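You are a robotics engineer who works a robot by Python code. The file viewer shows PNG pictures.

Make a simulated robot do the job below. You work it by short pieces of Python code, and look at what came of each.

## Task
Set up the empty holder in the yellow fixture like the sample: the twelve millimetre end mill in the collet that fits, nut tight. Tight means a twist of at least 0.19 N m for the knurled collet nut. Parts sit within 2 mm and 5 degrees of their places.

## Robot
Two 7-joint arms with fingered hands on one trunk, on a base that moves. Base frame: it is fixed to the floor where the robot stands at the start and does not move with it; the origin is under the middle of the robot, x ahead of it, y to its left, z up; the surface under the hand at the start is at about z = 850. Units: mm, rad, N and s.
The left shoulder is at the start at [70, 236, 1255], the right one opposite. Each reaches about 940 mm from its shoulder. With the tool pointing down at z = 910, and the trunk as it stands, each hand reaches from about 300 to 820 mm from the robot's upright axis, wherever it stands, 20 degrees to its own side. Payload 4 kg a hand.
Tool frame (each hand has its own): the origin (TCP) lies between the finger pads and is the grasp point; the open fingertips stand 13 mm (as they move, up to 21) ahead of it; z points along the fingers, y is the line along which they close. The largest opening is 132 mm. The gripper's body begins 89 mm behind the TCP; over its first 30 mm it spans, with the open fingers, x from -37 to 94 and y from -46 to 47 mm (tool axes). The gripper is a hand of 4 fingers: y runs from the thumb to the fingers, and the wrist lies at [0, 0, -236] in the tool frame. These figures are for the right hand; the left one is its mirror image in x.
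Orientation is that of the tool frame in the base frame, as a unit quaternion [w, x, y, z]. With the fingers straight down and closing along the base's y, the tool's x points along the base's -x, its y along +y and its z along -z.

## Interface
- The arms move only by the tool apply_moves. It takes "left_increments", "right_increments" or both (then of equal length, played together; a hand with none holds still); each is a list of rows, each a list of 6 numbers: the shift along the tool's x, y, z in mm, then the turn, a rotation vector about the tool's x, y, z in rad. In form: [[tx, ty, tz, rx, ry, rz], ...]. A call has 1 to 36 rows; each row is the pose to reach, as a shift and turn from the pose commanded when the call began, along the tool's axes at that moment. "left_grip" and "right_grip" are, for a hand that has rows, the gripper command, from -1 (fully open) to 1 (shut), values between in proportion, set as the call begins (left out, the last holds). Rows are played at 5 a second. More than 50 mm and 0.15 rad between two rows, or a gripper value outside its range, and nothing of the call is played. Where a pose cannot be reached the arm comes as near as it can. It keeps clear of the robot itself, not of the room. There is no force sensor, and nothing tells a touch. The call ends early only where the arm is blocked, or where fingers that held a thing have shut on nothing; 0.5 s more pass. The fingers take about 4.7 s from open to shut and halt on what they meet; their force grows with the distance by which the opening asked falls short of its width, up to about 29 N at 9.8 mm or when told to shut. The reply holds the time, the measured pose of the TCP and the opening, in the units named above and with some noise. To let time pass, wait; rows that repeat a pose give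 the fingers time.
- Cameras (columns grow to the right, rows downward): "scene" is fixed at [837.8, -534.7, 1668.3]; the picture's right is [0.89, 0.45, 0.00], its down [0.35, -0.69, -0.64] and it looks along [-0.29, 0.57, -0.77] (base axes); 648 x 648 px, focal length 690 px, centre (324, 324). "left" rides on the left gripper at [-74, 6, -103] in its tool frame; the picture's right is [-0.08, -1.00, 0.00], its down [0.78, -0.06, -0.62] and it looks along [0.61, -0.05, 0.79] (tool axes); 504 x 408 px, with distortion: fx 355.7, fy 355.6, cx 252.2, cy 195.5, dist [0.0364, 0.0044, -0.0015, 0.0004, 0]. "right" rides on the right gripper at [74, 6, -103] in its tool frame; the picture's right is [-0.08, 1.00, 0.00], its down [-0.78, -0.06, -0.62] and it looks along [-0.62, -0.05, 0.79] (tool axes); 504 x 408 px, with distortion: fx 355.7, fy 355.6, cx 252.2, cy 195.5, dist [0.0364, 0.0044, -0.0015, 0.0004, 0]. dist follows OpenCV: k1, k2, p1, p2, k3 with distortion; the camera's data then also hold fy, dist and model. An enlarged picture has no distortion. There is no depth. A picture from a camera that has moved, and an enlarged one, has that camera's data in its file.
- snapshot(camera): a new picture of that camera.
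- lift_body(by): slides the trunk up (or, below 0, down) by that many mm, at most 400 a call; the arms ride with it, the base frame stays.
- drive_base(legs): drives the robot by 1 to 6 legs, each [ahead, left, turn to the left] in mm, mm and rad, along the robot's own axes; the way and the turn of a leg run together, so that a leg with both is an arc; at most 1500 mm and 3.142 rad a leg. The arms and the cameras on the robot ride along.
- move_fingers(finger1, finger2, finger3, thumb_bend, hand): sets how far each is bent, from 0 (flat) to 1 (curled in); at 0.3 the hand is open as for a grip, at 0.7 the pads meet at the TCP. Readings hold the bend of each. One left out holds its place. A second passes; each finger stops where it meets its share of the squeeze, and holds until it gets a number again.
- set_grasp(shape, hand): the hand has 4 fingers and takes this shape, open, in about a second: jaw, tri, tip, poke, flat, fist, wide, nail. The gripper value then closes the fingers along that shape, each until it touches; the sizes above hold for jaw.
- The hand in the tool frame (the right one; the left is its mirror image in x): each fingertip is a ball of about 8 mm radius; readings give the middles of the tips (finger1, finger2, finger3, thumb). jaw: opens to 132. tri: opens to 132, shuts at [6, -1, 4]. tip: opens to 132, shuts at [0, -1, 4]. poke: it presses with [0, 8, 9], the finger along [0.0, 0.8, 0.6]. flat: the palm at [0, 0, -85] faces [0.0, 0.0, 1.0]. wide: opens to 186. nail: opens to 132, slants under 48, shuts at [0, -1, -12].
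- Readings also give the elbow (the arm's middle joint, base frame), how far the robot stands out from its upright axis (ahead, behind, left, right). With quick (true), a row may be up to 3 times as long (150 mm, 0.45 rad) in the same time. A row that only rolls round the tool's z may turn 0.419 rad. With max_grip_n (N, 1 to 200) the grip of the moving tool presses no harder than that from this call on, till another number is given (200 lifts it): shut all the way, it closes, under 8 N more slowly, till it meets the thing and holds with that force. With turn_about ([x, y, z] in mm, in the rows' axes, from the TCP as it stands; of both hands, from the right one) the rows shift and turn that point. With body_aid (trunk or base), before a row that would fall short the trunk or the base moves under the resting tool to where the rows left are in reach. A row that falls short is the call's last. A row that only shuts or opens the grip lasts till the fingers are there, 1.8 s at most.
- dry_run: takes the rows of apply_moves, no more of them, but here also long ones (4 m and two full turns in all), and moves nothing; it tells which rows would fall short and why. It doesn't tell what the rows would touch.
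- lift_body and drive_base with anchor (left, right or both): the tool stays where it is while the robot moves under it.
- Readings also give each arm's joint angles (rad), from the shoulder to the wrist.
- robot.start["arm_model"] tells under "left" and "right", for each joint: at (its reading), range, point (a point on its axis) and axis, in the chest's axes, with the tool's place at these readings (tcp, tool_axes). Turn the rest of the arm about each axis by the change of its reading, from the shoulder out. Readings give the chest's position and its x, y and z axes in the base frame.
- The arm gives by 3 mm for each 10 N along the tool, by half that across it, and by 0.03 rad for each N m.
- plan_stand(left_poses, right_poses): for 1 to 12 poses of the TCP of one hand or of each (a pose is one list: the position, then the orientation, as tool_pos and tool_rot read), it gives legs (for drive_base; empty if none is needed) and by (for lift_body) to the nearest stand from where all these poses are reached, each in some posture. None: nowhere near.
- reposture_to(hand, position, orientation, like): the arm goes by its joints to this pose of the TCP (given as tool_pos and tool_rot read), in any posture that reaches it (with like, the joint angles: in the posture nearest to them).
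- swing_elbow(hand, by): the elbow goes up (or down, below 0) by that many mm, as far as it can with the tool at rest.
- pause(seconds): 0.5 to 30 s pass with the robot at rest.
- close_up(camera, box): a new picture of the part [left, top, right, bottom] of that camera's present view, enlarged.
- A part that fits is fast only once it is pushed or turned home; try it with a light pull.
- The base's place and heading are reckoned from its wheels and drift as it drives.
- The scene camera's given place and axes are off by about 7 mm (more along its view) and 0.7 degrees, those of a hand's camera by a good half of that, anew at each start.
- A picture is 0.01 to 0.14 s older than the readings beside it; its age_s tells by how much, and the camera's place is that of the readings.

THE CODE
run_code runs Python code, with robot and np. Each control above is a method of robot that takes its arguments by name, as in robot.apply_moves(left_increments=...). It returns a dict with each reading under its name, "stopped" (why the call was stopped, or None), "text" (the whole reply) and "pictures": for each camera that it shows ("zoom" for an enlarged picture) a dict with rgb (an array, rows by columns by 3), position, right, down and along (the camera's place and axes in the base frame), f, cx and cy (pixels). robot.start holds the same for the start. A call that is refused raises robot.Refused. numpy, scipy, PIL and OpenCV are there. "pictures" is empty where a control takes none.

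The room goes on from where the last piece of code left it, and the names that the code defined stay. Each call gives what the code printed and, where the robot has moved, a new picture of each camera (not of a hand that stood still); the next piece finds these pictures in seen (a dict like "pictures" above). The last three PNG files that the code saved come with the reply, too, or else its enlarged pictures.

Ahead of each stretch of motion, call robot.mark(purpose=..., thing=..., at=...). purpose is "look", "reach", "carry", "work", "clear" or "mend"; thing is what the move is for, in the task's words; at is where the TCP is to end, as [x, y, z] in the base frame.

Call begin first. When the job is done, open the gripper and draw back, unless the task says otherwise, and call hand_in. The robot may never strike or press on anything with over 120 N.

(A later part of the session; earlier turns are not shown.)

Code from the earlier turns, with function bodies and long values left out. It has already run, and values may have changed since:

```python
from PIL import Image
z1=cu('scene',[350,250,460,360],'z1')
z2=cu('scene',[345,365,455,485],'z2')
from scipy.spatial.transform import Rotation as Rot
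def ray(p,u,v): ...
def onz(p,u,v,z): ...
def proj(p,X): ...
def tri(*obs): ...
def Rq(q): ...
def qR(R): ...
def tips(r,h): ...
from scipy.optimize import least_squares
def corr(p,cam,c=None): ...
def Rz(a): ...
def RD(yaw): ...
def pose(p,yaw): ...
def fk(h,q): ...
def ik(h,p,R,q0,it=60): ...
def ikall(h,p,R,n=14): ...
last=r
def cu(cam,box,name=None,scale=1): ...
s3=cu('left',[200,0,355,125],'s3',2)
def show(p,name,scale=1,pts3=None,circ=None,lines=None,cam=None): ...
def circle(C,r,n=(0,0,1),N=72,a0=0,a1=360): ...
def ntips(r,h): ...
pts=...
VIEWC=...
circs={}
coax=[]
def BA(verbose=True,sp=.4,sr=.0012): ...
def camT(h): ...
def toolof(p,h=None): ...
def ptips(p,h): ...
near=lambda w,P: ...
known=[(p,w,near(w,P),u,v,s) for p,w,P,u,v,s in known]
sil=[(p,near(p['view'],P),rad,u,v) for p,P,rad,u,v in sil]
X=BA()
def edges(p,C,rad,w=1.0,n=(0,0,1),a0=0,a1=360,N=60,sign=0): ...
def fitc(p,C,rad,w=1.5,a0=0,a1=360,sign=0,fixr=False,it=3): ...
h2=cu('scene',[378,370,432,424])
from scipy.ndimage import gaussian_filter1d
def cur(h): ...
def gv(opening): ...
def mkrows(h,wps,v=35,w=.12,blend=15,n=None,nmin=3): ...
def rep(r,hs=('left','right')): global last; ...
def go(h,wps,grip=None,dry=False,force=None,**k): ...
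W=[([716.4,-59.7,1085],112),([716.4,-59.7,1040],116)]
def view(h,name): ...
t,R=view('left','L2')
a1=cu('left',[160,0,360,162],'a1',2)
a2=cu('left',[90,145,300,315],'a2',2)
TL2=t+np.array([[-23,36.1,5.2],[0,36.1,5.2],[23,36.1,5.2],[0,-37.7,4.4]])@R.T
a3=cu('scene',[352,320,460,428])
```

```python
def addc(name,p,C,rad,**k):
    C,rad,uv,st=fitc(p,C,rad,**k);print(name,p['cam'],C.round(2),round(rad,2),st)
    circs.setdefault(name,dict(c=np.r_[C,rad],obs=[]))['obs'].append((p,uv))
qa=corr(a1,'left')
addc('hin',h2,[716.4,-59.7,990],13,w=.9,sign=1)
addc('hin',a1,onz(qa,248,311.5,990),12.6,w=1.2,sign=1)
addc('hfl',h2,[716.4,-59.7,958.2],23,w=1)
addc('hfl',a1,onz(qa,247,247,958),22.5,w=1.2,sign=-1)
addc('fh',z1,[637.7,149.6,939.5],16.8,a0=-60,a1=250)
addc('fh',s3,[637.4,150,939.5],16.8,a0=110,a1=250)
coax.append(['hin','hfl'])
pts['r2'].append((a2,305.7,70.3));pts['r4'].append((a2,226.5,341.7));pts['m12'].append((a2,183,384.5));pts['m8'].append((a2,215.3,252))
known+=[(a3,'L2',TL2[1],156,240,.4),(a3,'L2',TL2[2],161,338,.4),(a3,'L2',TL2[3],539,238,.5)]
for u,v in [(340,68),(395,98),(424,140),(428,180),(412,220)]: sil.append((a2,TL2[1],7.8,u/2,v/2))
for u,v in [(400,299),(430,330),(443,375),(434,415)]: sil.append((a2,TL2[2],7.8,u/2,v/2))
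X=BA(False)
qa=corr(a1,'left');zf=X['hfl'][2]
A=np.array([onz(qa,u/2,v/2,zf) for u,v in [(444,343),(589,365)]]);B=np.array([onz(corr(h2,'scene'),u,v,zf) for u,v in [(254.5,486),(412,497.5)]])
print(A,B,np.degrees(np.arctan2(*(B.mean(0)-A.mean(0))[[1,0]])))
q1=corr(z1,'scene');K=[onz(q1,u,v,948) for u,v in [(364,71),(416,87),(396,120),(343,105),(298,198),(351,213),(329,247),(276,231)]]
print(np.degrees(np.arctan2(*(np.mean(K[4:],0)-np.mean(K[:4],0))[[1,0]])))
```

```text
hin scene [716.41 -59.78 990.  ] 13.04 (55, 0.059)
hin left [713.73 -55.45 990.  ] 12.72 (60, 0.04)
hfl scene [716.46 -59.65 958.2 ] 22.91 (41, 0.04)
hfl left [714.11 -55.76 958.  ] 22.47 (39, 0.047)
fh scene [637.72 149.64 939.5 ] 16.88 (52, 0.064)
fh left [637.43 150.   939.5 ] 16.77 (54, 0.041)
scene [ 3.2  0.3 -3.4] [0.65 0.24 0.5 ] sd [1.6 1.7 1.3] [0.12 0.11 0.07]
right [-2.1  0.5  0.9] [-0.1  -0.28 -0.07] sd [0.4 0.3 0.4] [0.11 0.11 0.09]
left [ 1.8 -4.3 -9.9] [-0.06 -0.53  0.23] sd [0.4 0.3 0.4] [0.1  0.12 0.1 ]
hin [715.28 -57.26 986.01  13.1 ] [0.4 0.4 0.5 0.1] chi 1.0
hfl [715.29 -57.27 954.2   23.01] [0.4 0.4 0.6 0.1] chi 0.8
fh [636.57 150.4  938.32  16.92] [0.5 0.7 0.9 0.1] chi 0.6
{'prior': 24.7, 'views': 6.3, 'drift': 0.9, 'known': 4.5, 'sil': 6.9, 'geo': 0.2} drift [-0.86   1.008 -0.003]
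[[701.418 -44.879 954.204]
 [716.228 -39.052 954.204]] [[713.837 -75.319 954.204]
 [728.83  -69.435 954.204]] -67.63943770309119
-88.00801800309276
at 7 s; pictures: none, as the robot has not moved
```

```python
def rel(h,d,dyaw=0,**k):
    t,R=cur(h);return go(h,[(t+np.array(d,float),Rz(dyaw)@R)],**k)
def grip(h,g,force=None,n=1):
    a={h+'_increments':[[0]*6]*n,h+'_grip':g}
    if force: a['max_grip_n']=force
    r=robot.apply_moves(**a);rep(r,(h,));return r
robot.mark(purpose="reach",thing="the empty holder",at=[715,-57,982])
r=rel('left',[3.2,2.0,-59.5],v=25)
t,R=view('left','L3')
if np.linalg.norm(t[:2]-[715.3,-57.3])<1.6:
    r=grip('left',1)
```

```text
t 8.6 stopped None
left [716.9, -57.9, 981.3] yaw 115.99 z [-0.002 -0.003 -1.   ] open 55.2 q [1.936, -0.185, -2.068, 1.155, -1.182, 0.55, 0.244] 
  tips [[-23.3, 36.0, 5.0], [-0.7, 36.2, 5.7], [23.5, 36.0, 5.2], [0.6, -37.7, 4.4]] [0.53, 0.53, 0.53, 0.53]
chest [151.8, 28.1, 1254.2] [147.0, 29.3, -0.004]
L3 [716.222 -57.137 981.321] yaw 116.06 [-0.003 -0.002 -1.   ]
t 11.5 stopped None
left [718.2, -57.1, 983.1] yaw 115.99 z [-0.    -0.004 -1.   ] open 13.7 q [1.936, -0.183, -2.068, 1.154, -1.182, 0.552, 0.244] 
  tips [[-22.7, -1.1, 1.6], [-0.1, 26.6, 5.8], [23.0, -3.0, -0.2], [0.3, -15.0, 1.9]] [0.74, 0.58, 0.75, 0.65]
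chest [151.9, 28.1, 1254.2] [147.0, 29.3, -0.004]
at 11 s; pictures: scene, left
```

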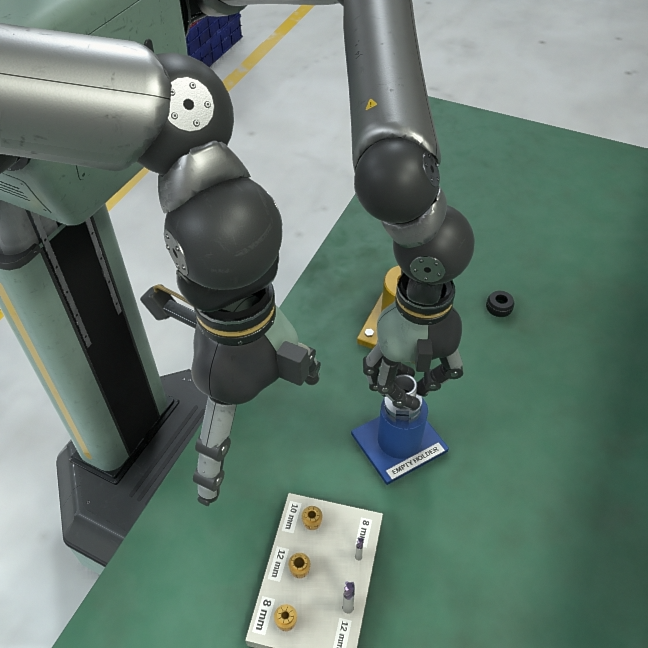

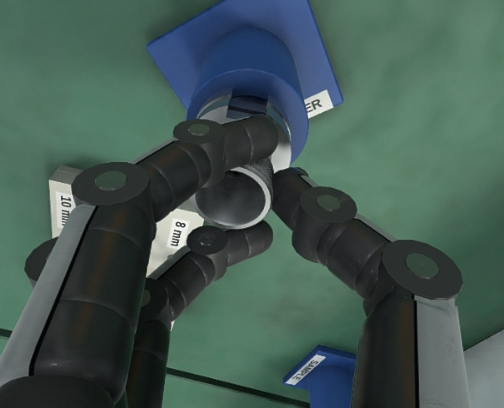

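```python
t,R=cur('left');print(t,R[:,2])
b1=cu('left',[140,70,350,240]);show(b1,'b1',2,None,[(X['hin'][:3],13.1),(X['hfl'][:3],23)])
b2=cu('scene',[345,365,455,485]);show(b2,'b2',1,None,[(X['hin'][:3],13.1),(X['hfl'][:3],23)])
Image.fromarray(np.stack([z2['rgb'].mean(2),b2['rgb'].mean(2),b2['rgb'].mean(2)],2).astype(np.uint8)).save('b3.png')
```

```text
[716.662 -56.984 981.765] [-0.003 -0.003 -1.   ]
at 11 s; pictures: b1.png, b2.png, b3.png
```

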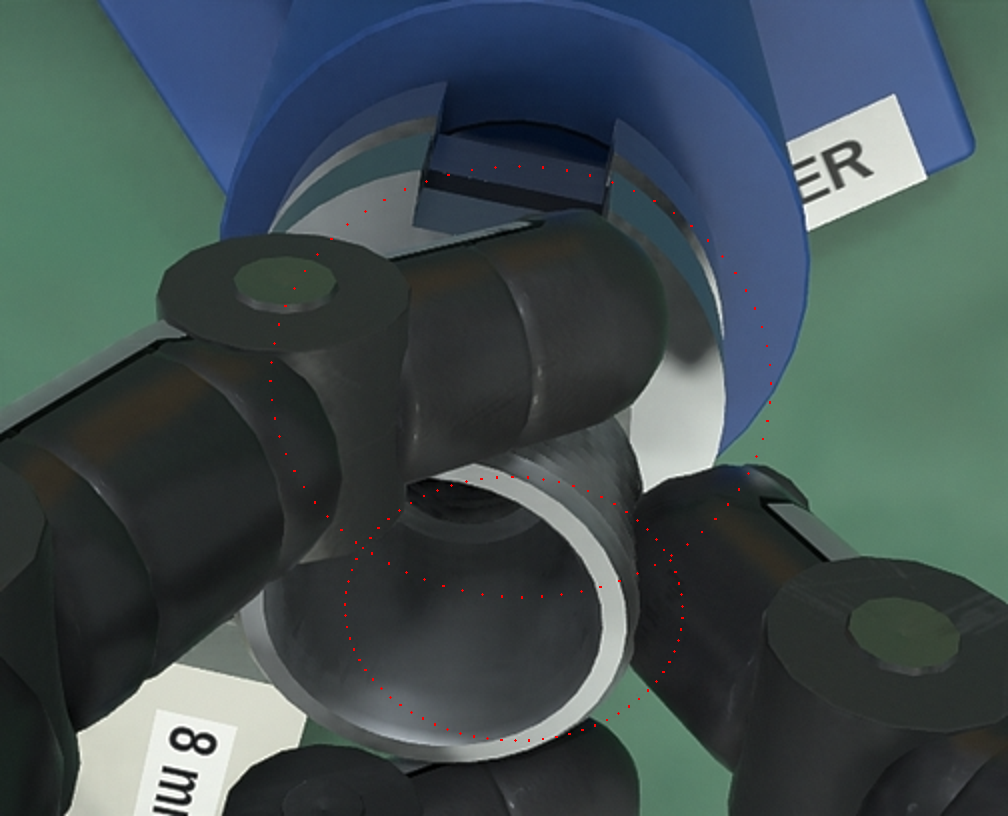

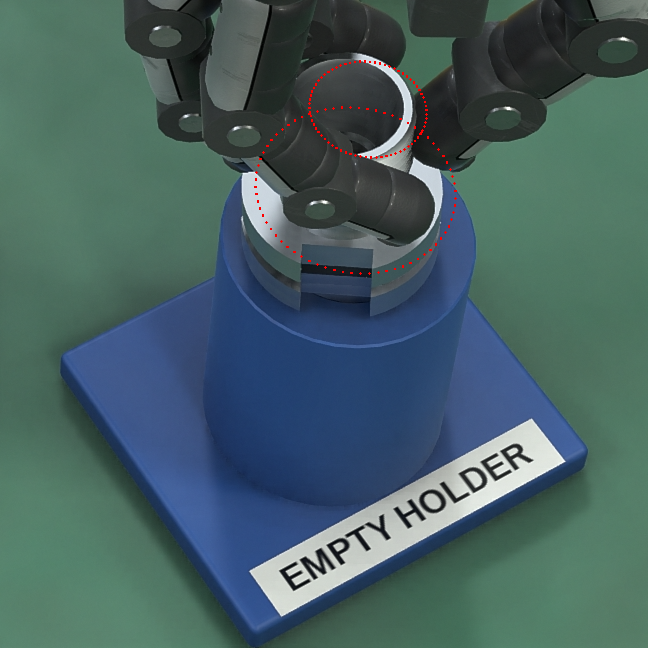

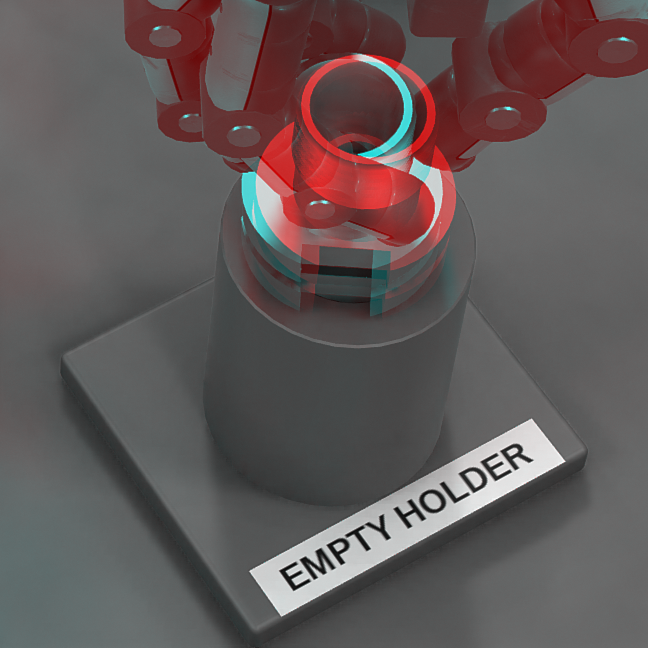

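```python
robot.mark(purpose="carry",thing="the empty holder",at=[641,150,986])
t,R=cur('left')
r=go('left',[(t+[2.5,1.2,8],R),(t+[2.5,1.2,35],R)],v=12,blend=3)
t,R=cur('left');print(t,R[:,2])
b1=cu('left',[140,70,350,240],'b1',2)
b2=cu('scene',[350,340,458,448],'b2')
```

```text
t 12.9 stopped None
left [719.1, -57.7, 1016.5] yaw 115.99 z [-0.001 -0.002 -1.   ] open 10.4 q [1.993, -0.182, -2.049, 1.145, -1.222, 0.602, 0.22] 
  tips [[-23.8, -9.0, -0.5], [0.3, 29.1, 6.4], [22.9, -8.1, -2.5], [0.3, -12.3, 0.6]] [0.78, 0.57, 0.78, 0.66]
chest [153.7, 27.7, 1253.9] [147.0, 29.3, -0.004]
[ 719.866  -55.579 1016.362] [-0.001 -0.003 -1.   ]
at 13 s; pictures: scene, left, b1.png, b2.png
```

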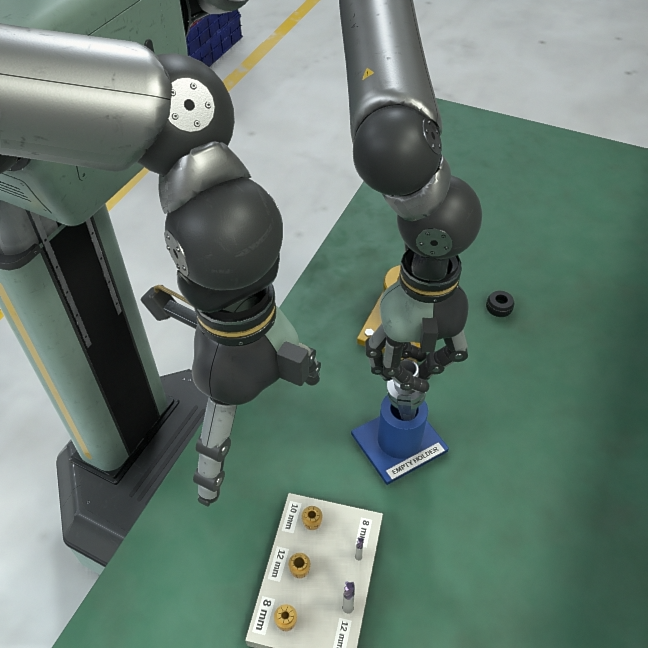

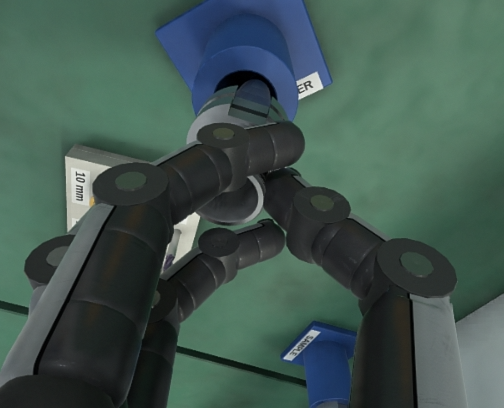

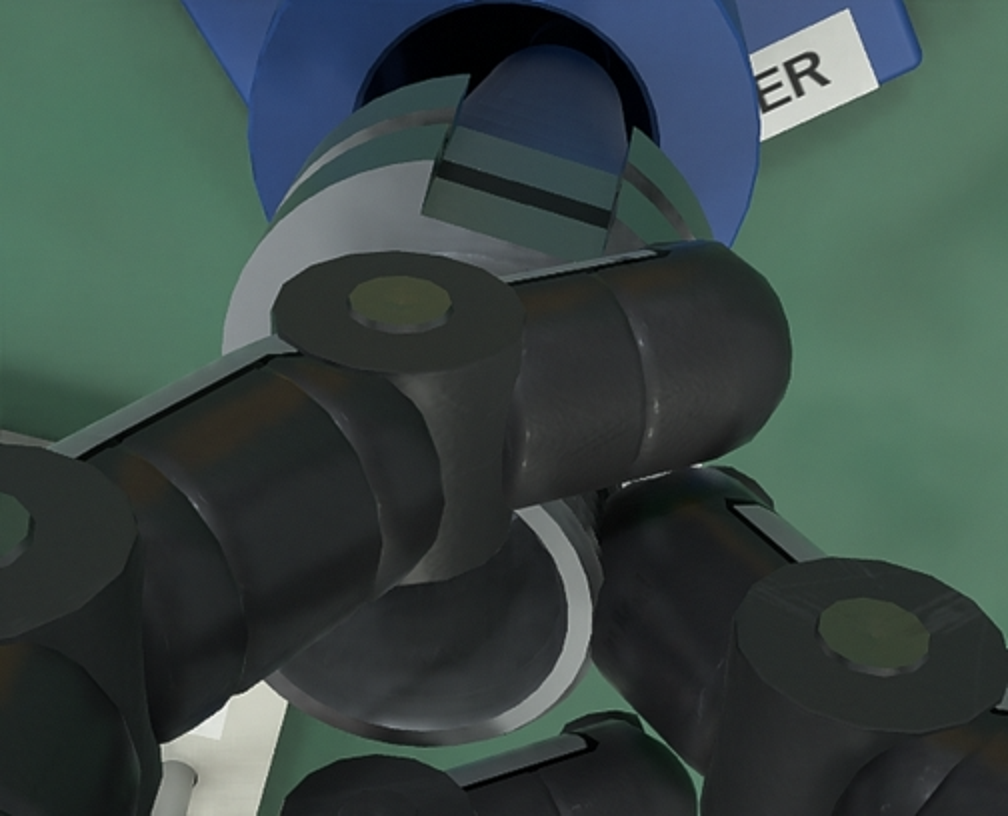

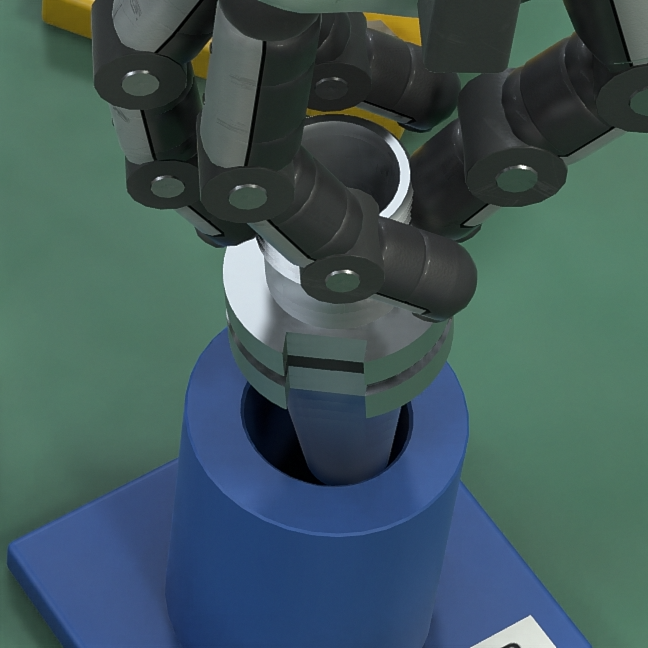

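```python
def zonline(p,u,v,xy):
    o,d=ray(corr(p,p['cam']),u,v);s=((np.array(xy[:2])-o[:2])@d[:2])/(d[:2]@d[:2]);P=o+s*d;return P[2],np.linalg.norm(P[:2]-xy[:2])
Rh=Rz(-67.7);hc=X['hin'][:3]
for u,v,s in [(277,618,-1),(355,621,1)]: print(zonline(a3,u,v,hc+Rh@[21.55,8.05*s,0]))
def fitpose(x0,ptobs,cobs,it=3,w=1.0,prior=None):
    x=np.array(x0,float)
    Rx=lambda x:Rot.from_rotvec([x[3],x[4],0]).as_matrix()@Rz(x[5])
    E=[]
    def f(x):
        R=Rx(x);r=[]
        for p,P,u,v in ptobs:
            q=corr(p,p['cam']);W=x[:3]+R@np.array(P,float);r+=list((proj(q,W)[0]-[u,v])*((W-q['position'])@q['along'])/q['f']/.15)
        for p,z,rad,uv in E:
            q=corr(p,p['cam']);B=np.stack([q['right'],q['down'],q['along']],1)
            D=np.c_[(uv-[q['cx'],q['cy']])/q['f'],np.ones(len(uv))]@B.T@R;o=R.T@(q['position']-x[:3])
            P=o+D*((z-o[2])/D[:,2])[:,None];r+=list((np.linalg.norm(P[:,:2],axis=1)-rad)/.3)
        r+=list((x-np.array(x0))/(prior if prior is not None else [50,50,50,1,1,50]))
        return np.array(r)
    if ptobs: x=least_squares(f,x).x
    for i in range(it if cobs else 0):
        R=Rx(x);E=[]
        for p,z,rad,a0,a1 in cobs:
            uv=edges(p,x[:3]+R[:,2]*z,rad,w if i==0 else w*.7,R[:,2],a0,a1,N=24)
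            if len(uv): E.append((p,z,rad,uv))
        x=least_squares(f,x,loss='cauchy').x
    R=Rx(x);r=f(x);print('top',x[:3].round(2),'axis',R[:,2].round(4),'yaw %.2f'%x[5],'med res %.2f'%np.median(np.abs(r)),(r[:2*len(ptobs)]*.15).round(1))
    return x,R
FB=-48.8
x,Rr=fitpose([712,-60,1020,0,0,-70],[(b2,[16.4,-8.05,-31.8],288,332),(b2,[16.4,8.05,-31.8],365,338),(b2,[21.55,8.05,FB],366,418),(b2,[21.55,-8.05,FB],288,411),
 (b1,[-16.4,-8.05,-31.8],421/2,213/2),(b1,[-21.55,-8.05,-31.8],436/2,161/2),(b1,[-21.55,-8.05,FB],470/2,74/2),(b1,[-21.55,8.05,FB],633/2,126/2)],
 [(b2,0,13.1,-10,120),(b1,0,13.1,-110,50),(b2,-31.8,23,180,260),(b1,-31.8,23,130,180)],w=1.2)
def hshow(p,name,x,R,s=1): show(p,name,s,[x[:3]+R@[a*b,8.05*c,z] for a in(1,-1) for c in (1,-1) for b,z in((16.4,-31.8),(21.55,-31.8),(21.55,FB))],[(x[:3]+R[:,2]*z,r_,R[:,2]) for z,r_ in((0,13.1),(-31.8,23),(FB,23))])
hshow(b1,'b1',x,Rr,2);hshow(b2,'b2',x,Rr)
```

```text
(np.float64(934.2028731460655), np.float64(0.18457481924469793))
(np.float64(934.8932983010855), np.float64(0.19645752540373432))
top [ 709.84  -60.16 1019.03] axis [-0.127 -0.029  0.991] yaw -77.02 med res 0.43 [-0.4  0.1  0.3  0.8 -0.1 -1.1 -0.4 -1.6  0.   0.2  0.   0.1 -0.1  1.8 -0.1  2.3]
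at 13 s; pictures: b1.png, b2.png
```

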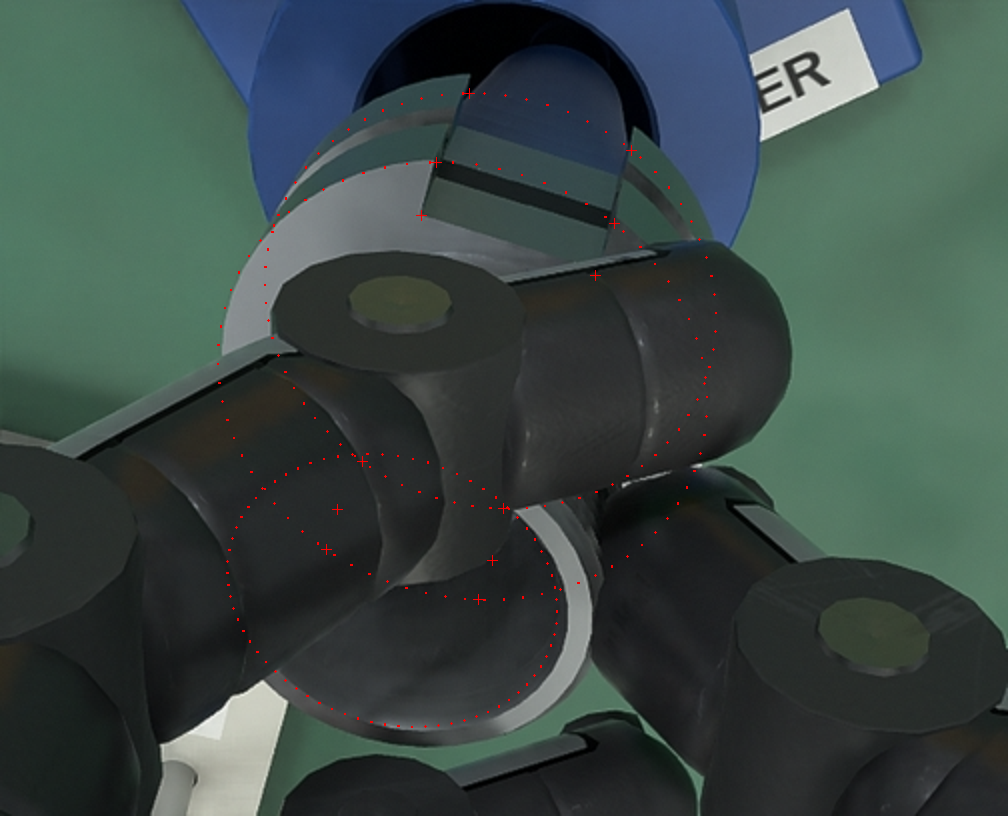

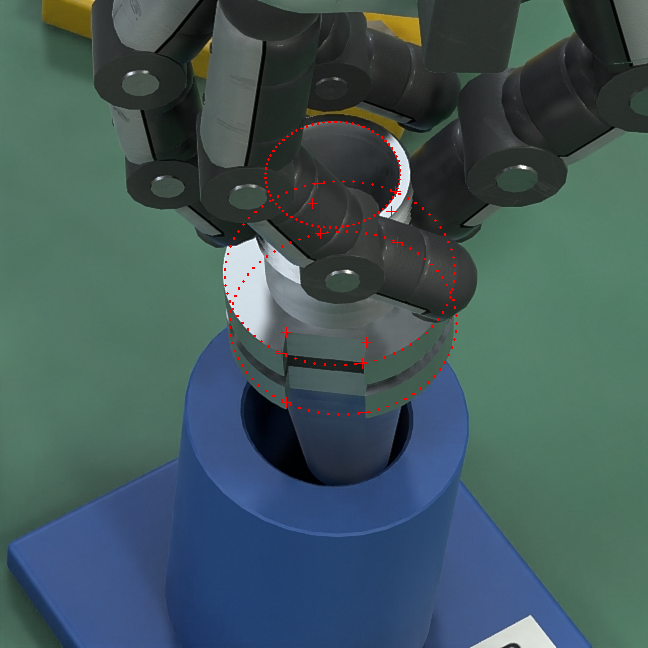

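```python
FB=-51.7
x,Rr=fitpose(x,[(b2,[16.4,-8.05,-31.8],288,332),(b2,[16.4,8.05,-31.8],365,338),(b2,[21.55,8.05,FB],366,418),(b2,[21.55,-8.05,FB],288,411),
 (b1,[-16.4,-8.05,-31.8],421/2,213/2),(b1,[-21.55,-8.05,-31.8],436/2,161/2),(b1,[-21.55,-8.05,FB],470/2,74/2),(b1,[-21.55,8.05,FB],633/2,126/2)],
 [(b2,0,13.1,-10,120),(b1,0,13.1,-110,50),(b2,-31.8,23,180,260),(b1,-31.8,23,130,180)],w=1.2)
t,R=cur('left');G=(R.T@(x[:3]-t),R.T@Rr)
def handfor(G,P,Ro):
    Rt=Ro@G[1].T;return (np.array(P,float)-Rt@G[0],Rt)
W=[handfor(G,[715.3,-57.3,1050],Rz(-77)),handfor(G,[715.3,-57.3,1095],Rz(-77)),handfor(G,[636.6,150.4,1095],Rz(-88)),handfor(G,[636.6,150.4,1078],Rz(-88))]
go('left',W,dry=True,v=25,w=.06,blend=10)
if abs(Rr[2,2])>.985:
    r=go('left',W,v=25,w=.06,blend=10)
```

```text
top [ 709.92  -60.22 1019.1 ] axis [-0.122 -0.03   0.992] yaw -76.84 med res 0.48 [-0.4  0.1  0.3  0.8 -0.   0.5 -0.3 -0.1 -0.1  0.2 -0.1  0.1  0.2  0.7 -0.   1.1]
16 every row is in reach
left fingertips at the last pose, as now bent (base frame): [[649.0, 176.0, 1075.0], [617.0, 144.0, 1071.0], [659.0, 131.0, 1075.0], [658.0, 155.0, 1072.0]]
t 17.1 stopped None
left [645.6, 151.2, 1074.4] yaw 105.15 z [-0.124 -0.008 -0.992] open 8.4 q [2.248, 0.398, -2.119, 1.78, -1.218, 0.67, -0.005] 
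  tips [[-23.8, -9.0, -0.5], [-0.2, 27.4, 7.1], [23.1, -8.6, -1.7], [-0.5, -13.4, 1.4]] [0.78, 0.57, 0.78, 0.66]
chest [152.8, 29.2, 1255.4] [147.0, 29.3, -0.004]
at 17 s; pictures: scene, left
```

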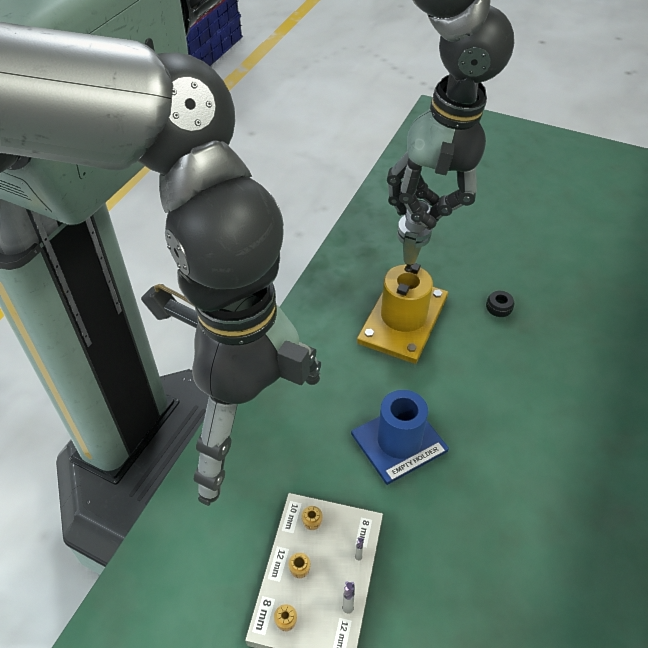

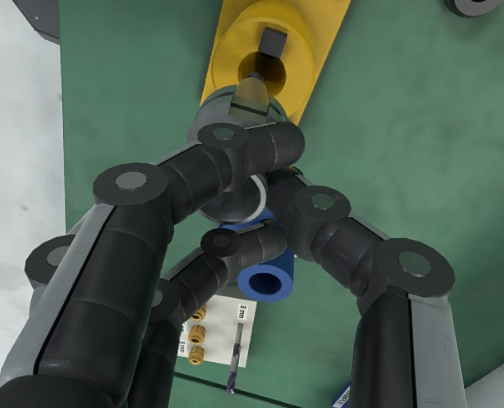

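```python
t,R=view('left','L4')
def pred(G,h):
    t,R=cur(h);Ro=R@G[1];n=Ro[:,2];ax=np.cross([0,0,1.],n);Rt=Rot.from_rotvec(ax).as_matrix().T@Ro
    return np.r_[t+R@G[0],ax[:2],np.degrees(np.arctan2(Rt[1,0],Rt[0,0]))],Ro
x,Rr=pred(G,'left');print(x)
c1=cu('left',[170,0,350,146]);c1['view']='L4';hshow(c1,'c1',x,Rr,2)
c2=cu('scene',[358,190,466,298]);hshow(c2,'c2',x,Rr,2)
c3=cu('left',[150,260,320,398],'c3',2);c3['view']='L4'
```

```text
L4 [ 646.695  152.792 1074.605] yaw 105.15 [-0.123 -0.008 -0.992]
[ 636.461  150.134 1078.638    0.001   -0.004  -87.759]
at 17 s; pictures: c1.png, c2.png, c3.png
```

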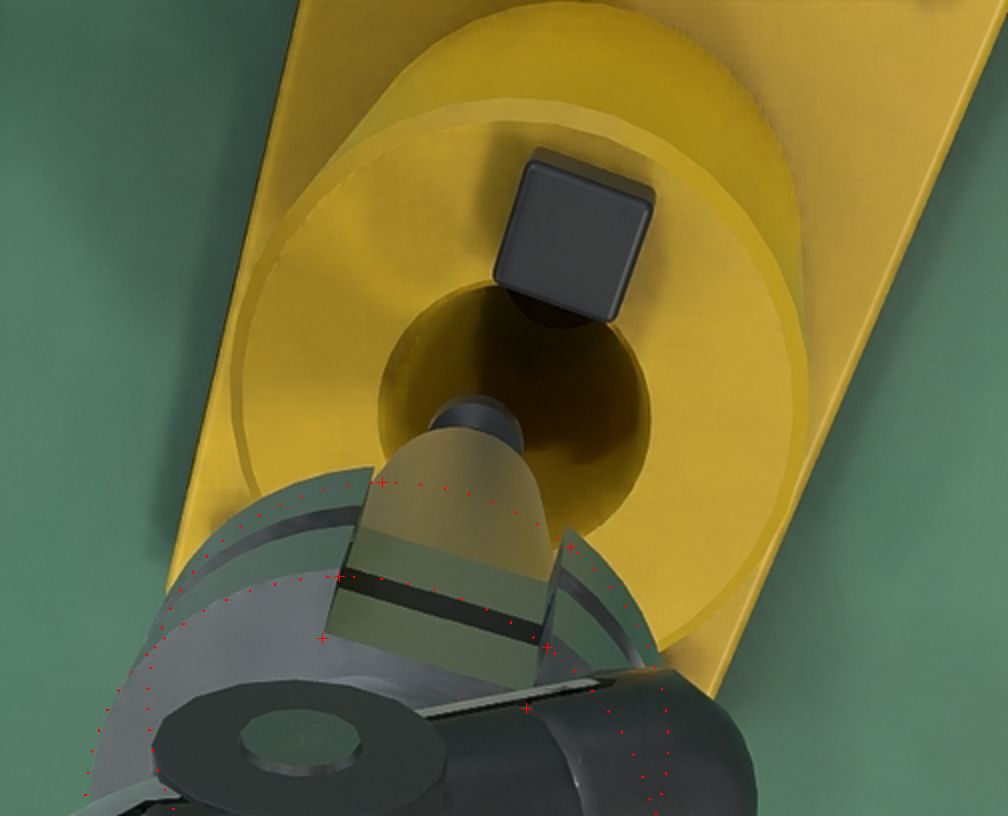

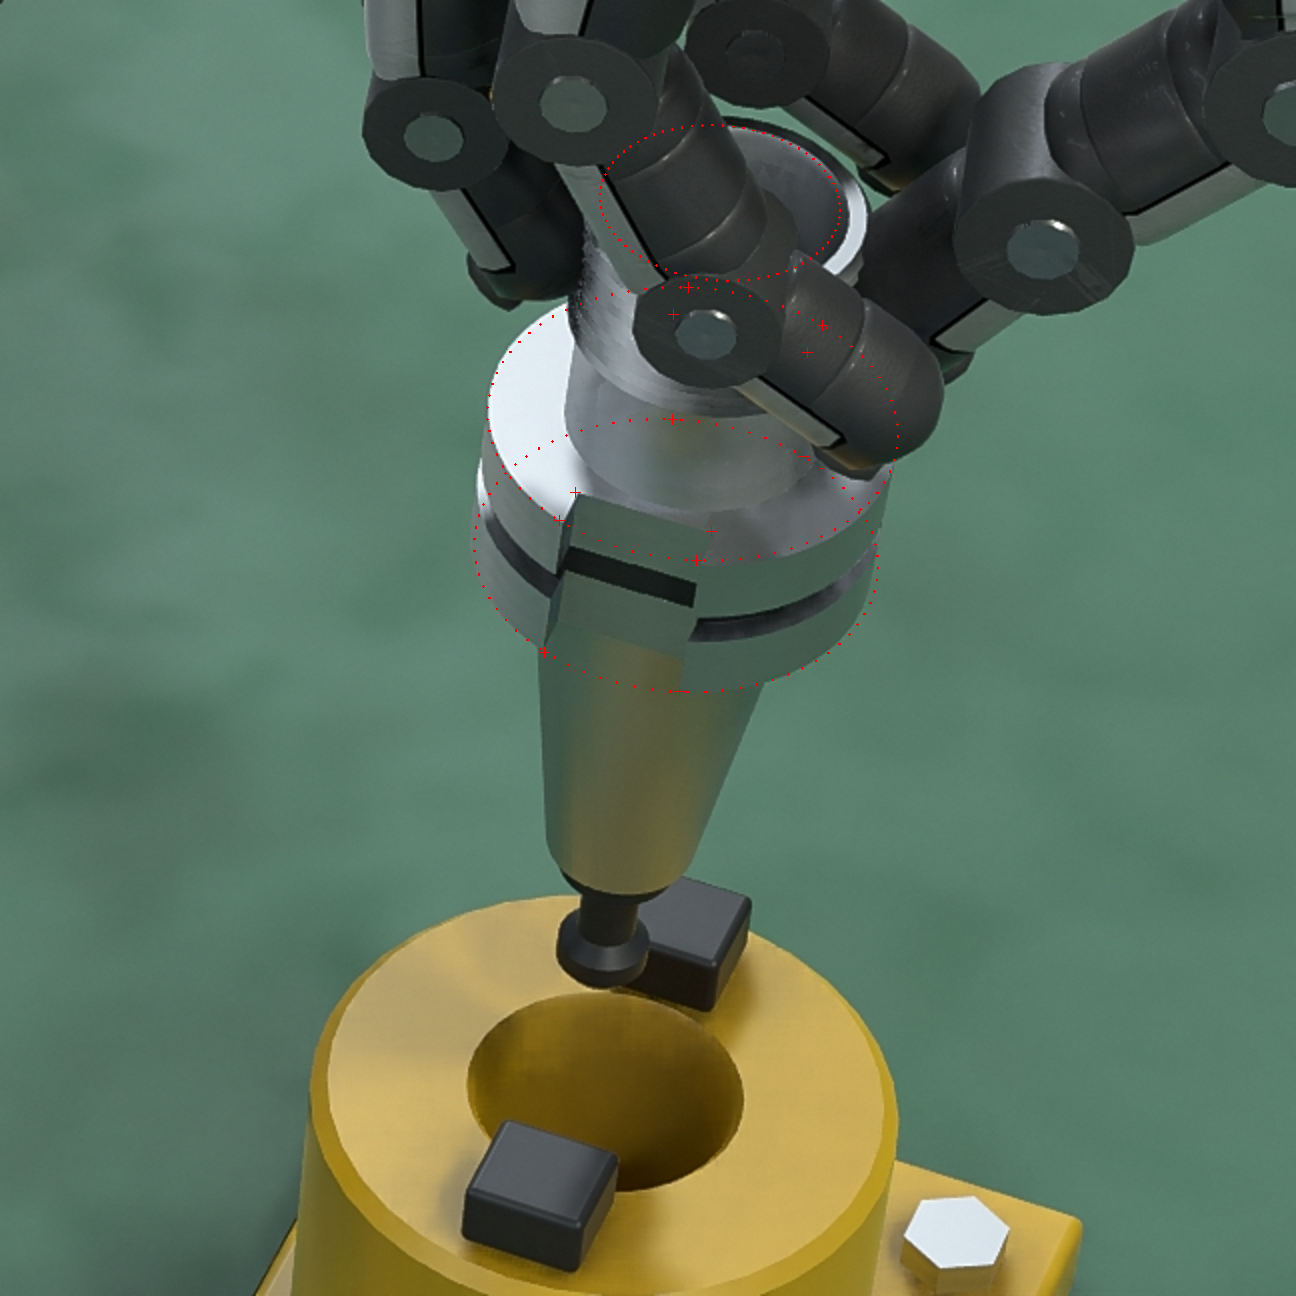

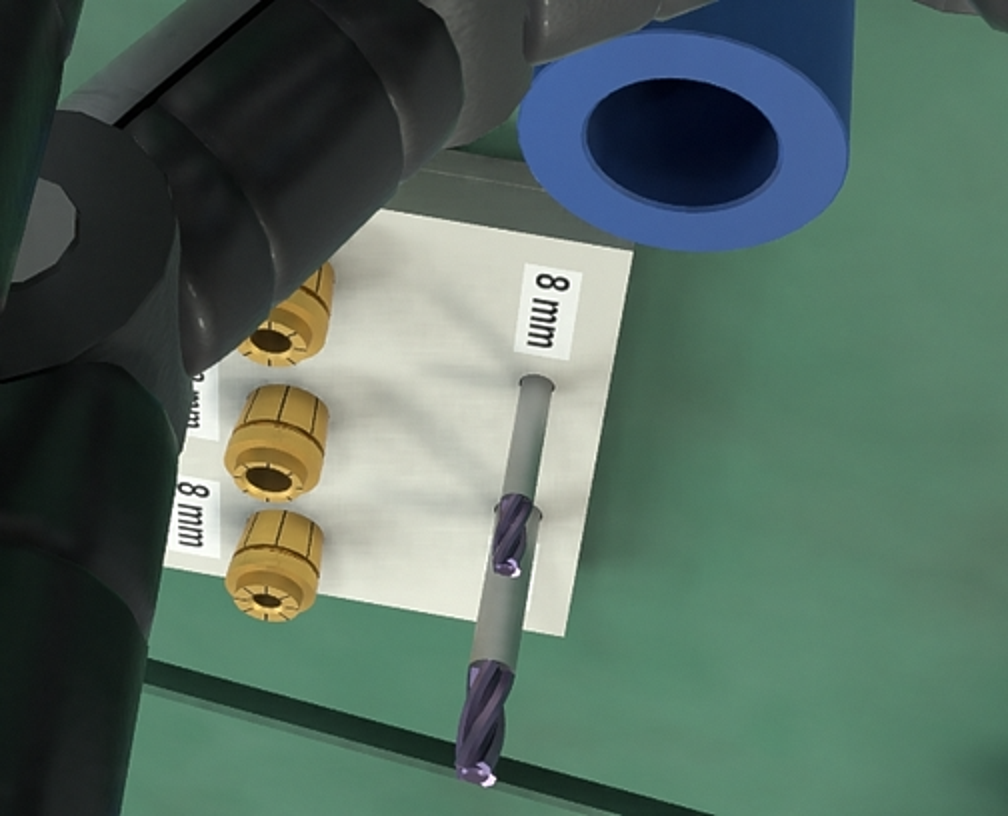

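```python
addc('fh',c1,onz(corr(c1,'left'),257,208,938.3),16.9,a0=125,a1=200,w=1)
addc('fh',c1,onz(corr(c1,'left'),257,208,938.3),16.9,a0=-55,a1=60,w=1)
pts['r2'].append((c3,316.3,125.7));pts['r4'].append((c3,282.3,318.2));pts['m12'].append((c3,237,387.5));pts['m8'].append((c3,253,284))
pts['c12'].append((c3,134.7,241));pts['c8'].append((c3,134,300.7));pts['c10'].append((c3,135.7,171))
X=BA(False)
po=[(c2,[16.4,-8.05,-31.8],579/2,492/2),(c2,[16.4,8.05,-31.8],713/2,531/2),(c2,[21.55,8.05,FB],681/2,693/2),(c2,[21.55,-8.05,FB],544/2,650/2),
 (c1,[-16.4,-8.05,-31.8],324/2,631/2),(c1,[-21.55,-8.05,-31.8],340/2,570/2),(c1,[-21.55,-8.05,FB],374/2,467/2),(c1,[-21.55,8.05,FB],565/2,528/2)]
x,Rr=fitpose(x,po,[(c2,0,13.1,-10,90),(c2,-31.8,23,170,240),(c2,FB,23,180,240),(c2,FB,23,-60,0),(c1,-31.8,23,130,180)],w=1.2)
print('stud',tri((corr(c2,'scene'),602/2,948/2),(corr(c1,'left'),477/2,443/2)),x[:3]-Rr[:,2]*121)
q=corr(c1,'left');K=np.array([onz(q,u/2,v/2,946.5) for u,v in [(526,159),(653,203),(614,325),(491,280)]]);print(K,np.degrees(np.arctan2(*(X['fh'][:3]-K.mean(0))[[1,0]])))
hshow(c1,'c1',x,Rr,2)
```

```text
fh left [637.05 149.98 938.3 ] 16.82 (57, 0.029)
fh left [637.22 149.96 938.3 ] 16.88 (54, 0.034)
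scene [ 2.5  0.6 -2.9] [0.67 0.29 0.5 ] sd [1.4 1.6 1.2] [0.11 0.09 0.06]
right [-2.1  0.5  1.1] [-0.08 -0.25 -0.05] sd [0.4 0.3 0.4] [0.1  0.11 0.09]
left [  1.9  -4.2 -10. ] [-0.02 -0.57  0.29] sd [0.3 0.3 0.4] [0.08 0.09 0.08]
hin [715.37 -57.26 986.09  13.1 ] [0.3 0.3 0.4 0.1] chi 0.8
hfl [715.38 -57.26 954.3   23.01] [0.3 0.3 0.5 0.1] chi 0.8
fh [636.86 150.29 938.6   16.91] [0.3 0.3 0.6 0.1] chi 0.8
{'prior': 25.8, 'views': 7.5, 'drift': 0.8, 'known': 4.2, 'sil': 8.5, 'geo': 0.4} drift [-0.615  0.898 -0.003]
top [ 637.73  150.56 1078.18] axis [ 0.034 -0.007  0.999] yaw -87.15 med res 0.25 [-0.2 -0.1  0.1  0.3 -0.5 -0.1 -0.3 -0.1 -0.1  0.1 -0.1  0.   0.   0.4 -0.1  0.4]
stud (array([633.5, 153.2, 959. ]), [0.3, 0.3]) [633.641 151.401 957.252]
[[628.484 180.547 946.5  ]
 [643.319 181.265 946.5  ]
 [644.124 167.513 946.5  ]
 [629.133 167.104 946.5  ]] -88.57447324870807
at 17 s; pictures: c1.png
```

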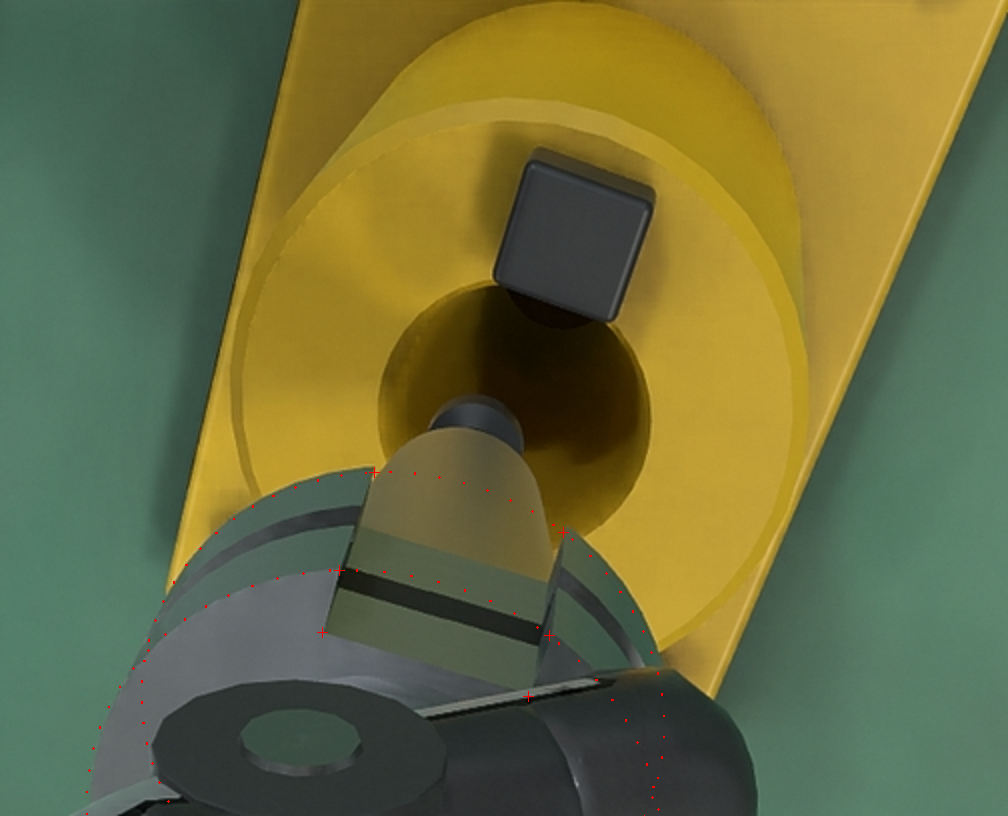

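```python
FX=X['fh'][:2].copy()
t,R=cur('left');G=(R.T@(x[:3]-t),R.T@Rr)
r=go('left',[handfor(G,[*FX,1055],Rz(-88.2)),handfor(G,[*FX,1003],Rz(-88.2))],v=20,w=.05,blend=5)
x,Rr=pred(G,'left');print(x)
d1=cu('left',[180,30,340,160]);hshow(d1,'d1',x,Rr,2)
d2=cu('scene',[372,228,444,300]);hshow(d2,'d2',x,Rr,1)
```

```text
t 18.7 stopped None
left [645.2, 150.3, 999.1] yaw 104.18 z [-0.097 -0.013 -0.995] open 6.9 q [2.126, 0.408, -2.159, 1.838, -1.11, 0.492, 0.047] 
  tips [[-22.0, -11.2, -1.4], [-0.2, 27.8, 6.0], [22.9, -9.8, -2.0], [0.0, -15.0, 2.8]] [0.78, 0.58, 0.78, 0.67]
chest [154.2, 29.7, 1254.4] [147.0, 29.3, -0.004]
[ 634.745  148.99  1002.012    0.001    0.008  -88.115]
at 19 s; pictures: scene, left, d1.png, d2.png
```

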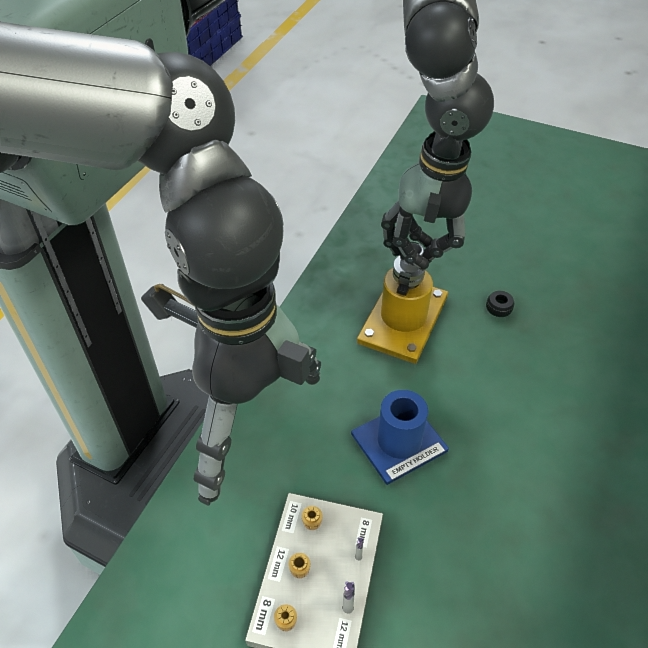

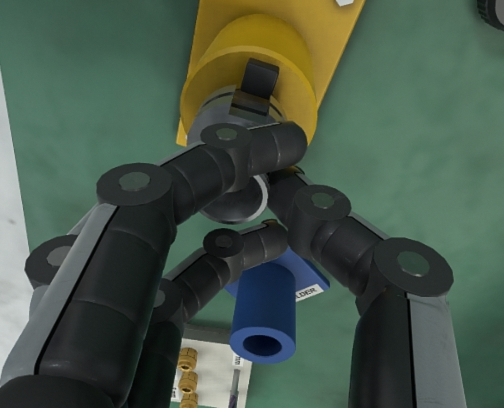

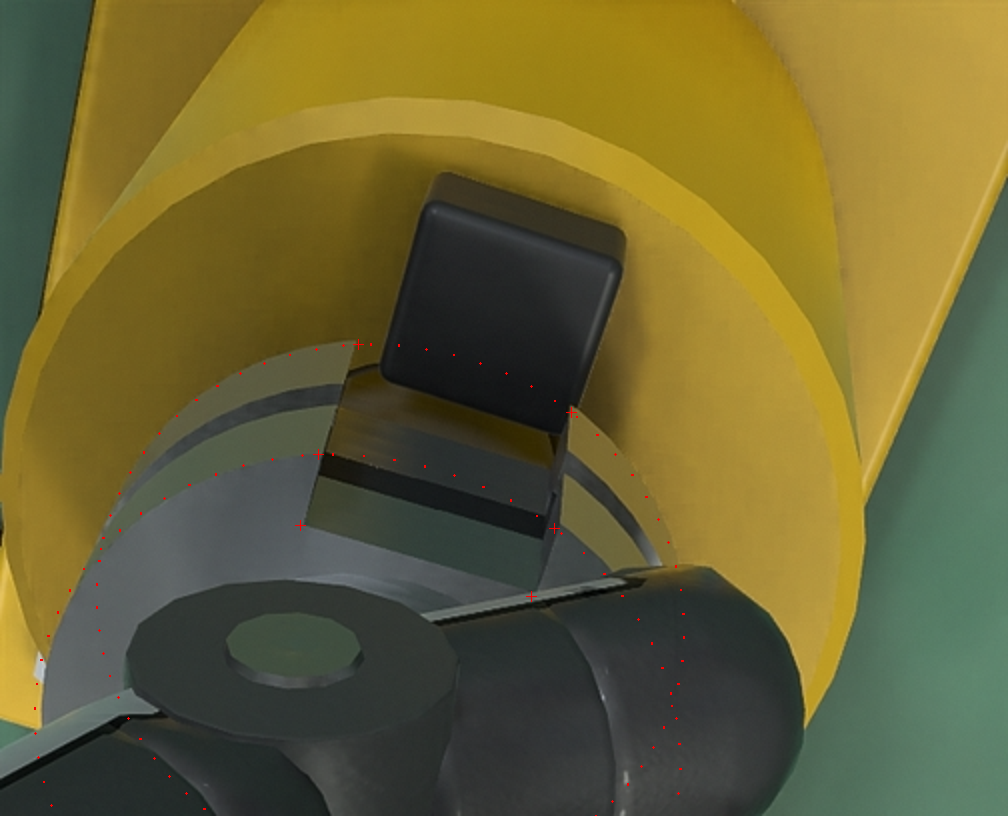

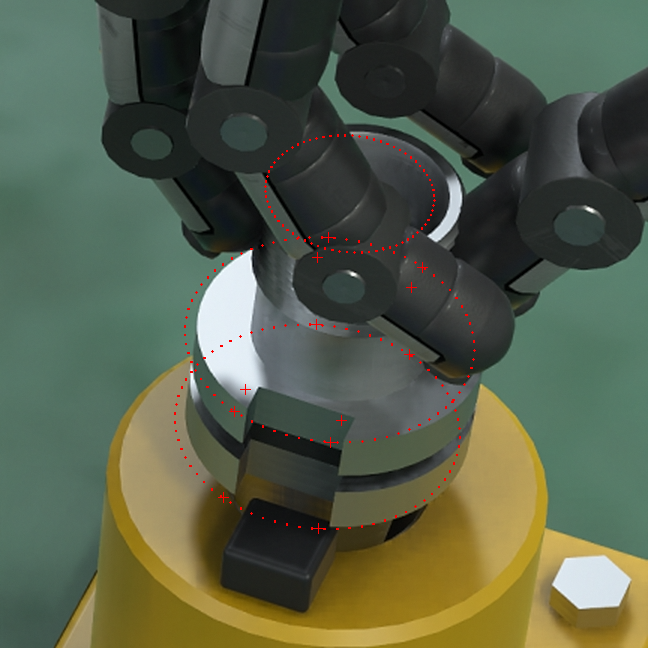

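```python
e=np.array([np.cos(np.radians(1.8)),np.sin(np.radians(1.8)),0]);F3=np.r_[FX,0]
q=corr(d1,'left')
print('far slot',[(onz(q,u/2,v/2,950.5)-F3)@e for u,v in [(356,340),(570,405)]],'key',[(onz(q,u/2,v/2,946)-F3)@e for u,v in [(386,345),(574,405)]])
q=corr(d2,'scene')
print('near slot',[(onz(q,u,v,950.5)-F3)@e for u,v in [(233,497),(329,527)]],'key',[(onz(q,u,v,946)-F3)@e for u,v in [(234,525),(323,552)]])
```

```text
far slot [np.float64(-10.892162914938732), np.float64(5.174737330658002)] key [np.float64(-8.85324150060745), np.float64(5.735260569129761)]
near slot [np.float64(-9.267624409557737), np.float64(6.998283527119803)] key [np.float64(-8.11982153442325), np.float64(6.927303686448369)]
at 19 s; pictures: none, as the robot has not moved
```

```python
t,R=cur('left');R2=Rz(-0.8)@R
r=go('left',[(t+[0.9,0,-2],R2),(t+[0.9,0,-12],R2)],v=5,blend=1)
x,Rr=pred(G,'left');print(x)
d1=cu('left',[180,30,340,160],'d1',2)
d2=cu('scene',[372,232,444,304]);hshow(d2,'d2',np.r_[FX,990.3],Rz(-88.2),1)
```

```text
t 20.0 stopped None
left [645.5, 151.9, 988.8] yaw 103.29 z [-0.094 -0.009 -0.996] open 6.9 q [2.105, 0.403, -2.168, 1.833, -1.1, 0.469, 0.03] 
  tips [[-22.0, -11.2, -1.4], [-0.2, 27.8, 6.0], [22.9, -9.8, -2.0], [0.0, -15.0, 2.8]] [0.78, 0.58, 0.78, 0.67]
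chest [153.8, 29.4, 1254.4] [147.0, 29.3, -0.004]
[636.79  149.323 990.251   0.003   0.004 -89.184]
at 20 s; pictures: scene, left, d1.png, d2.png
```

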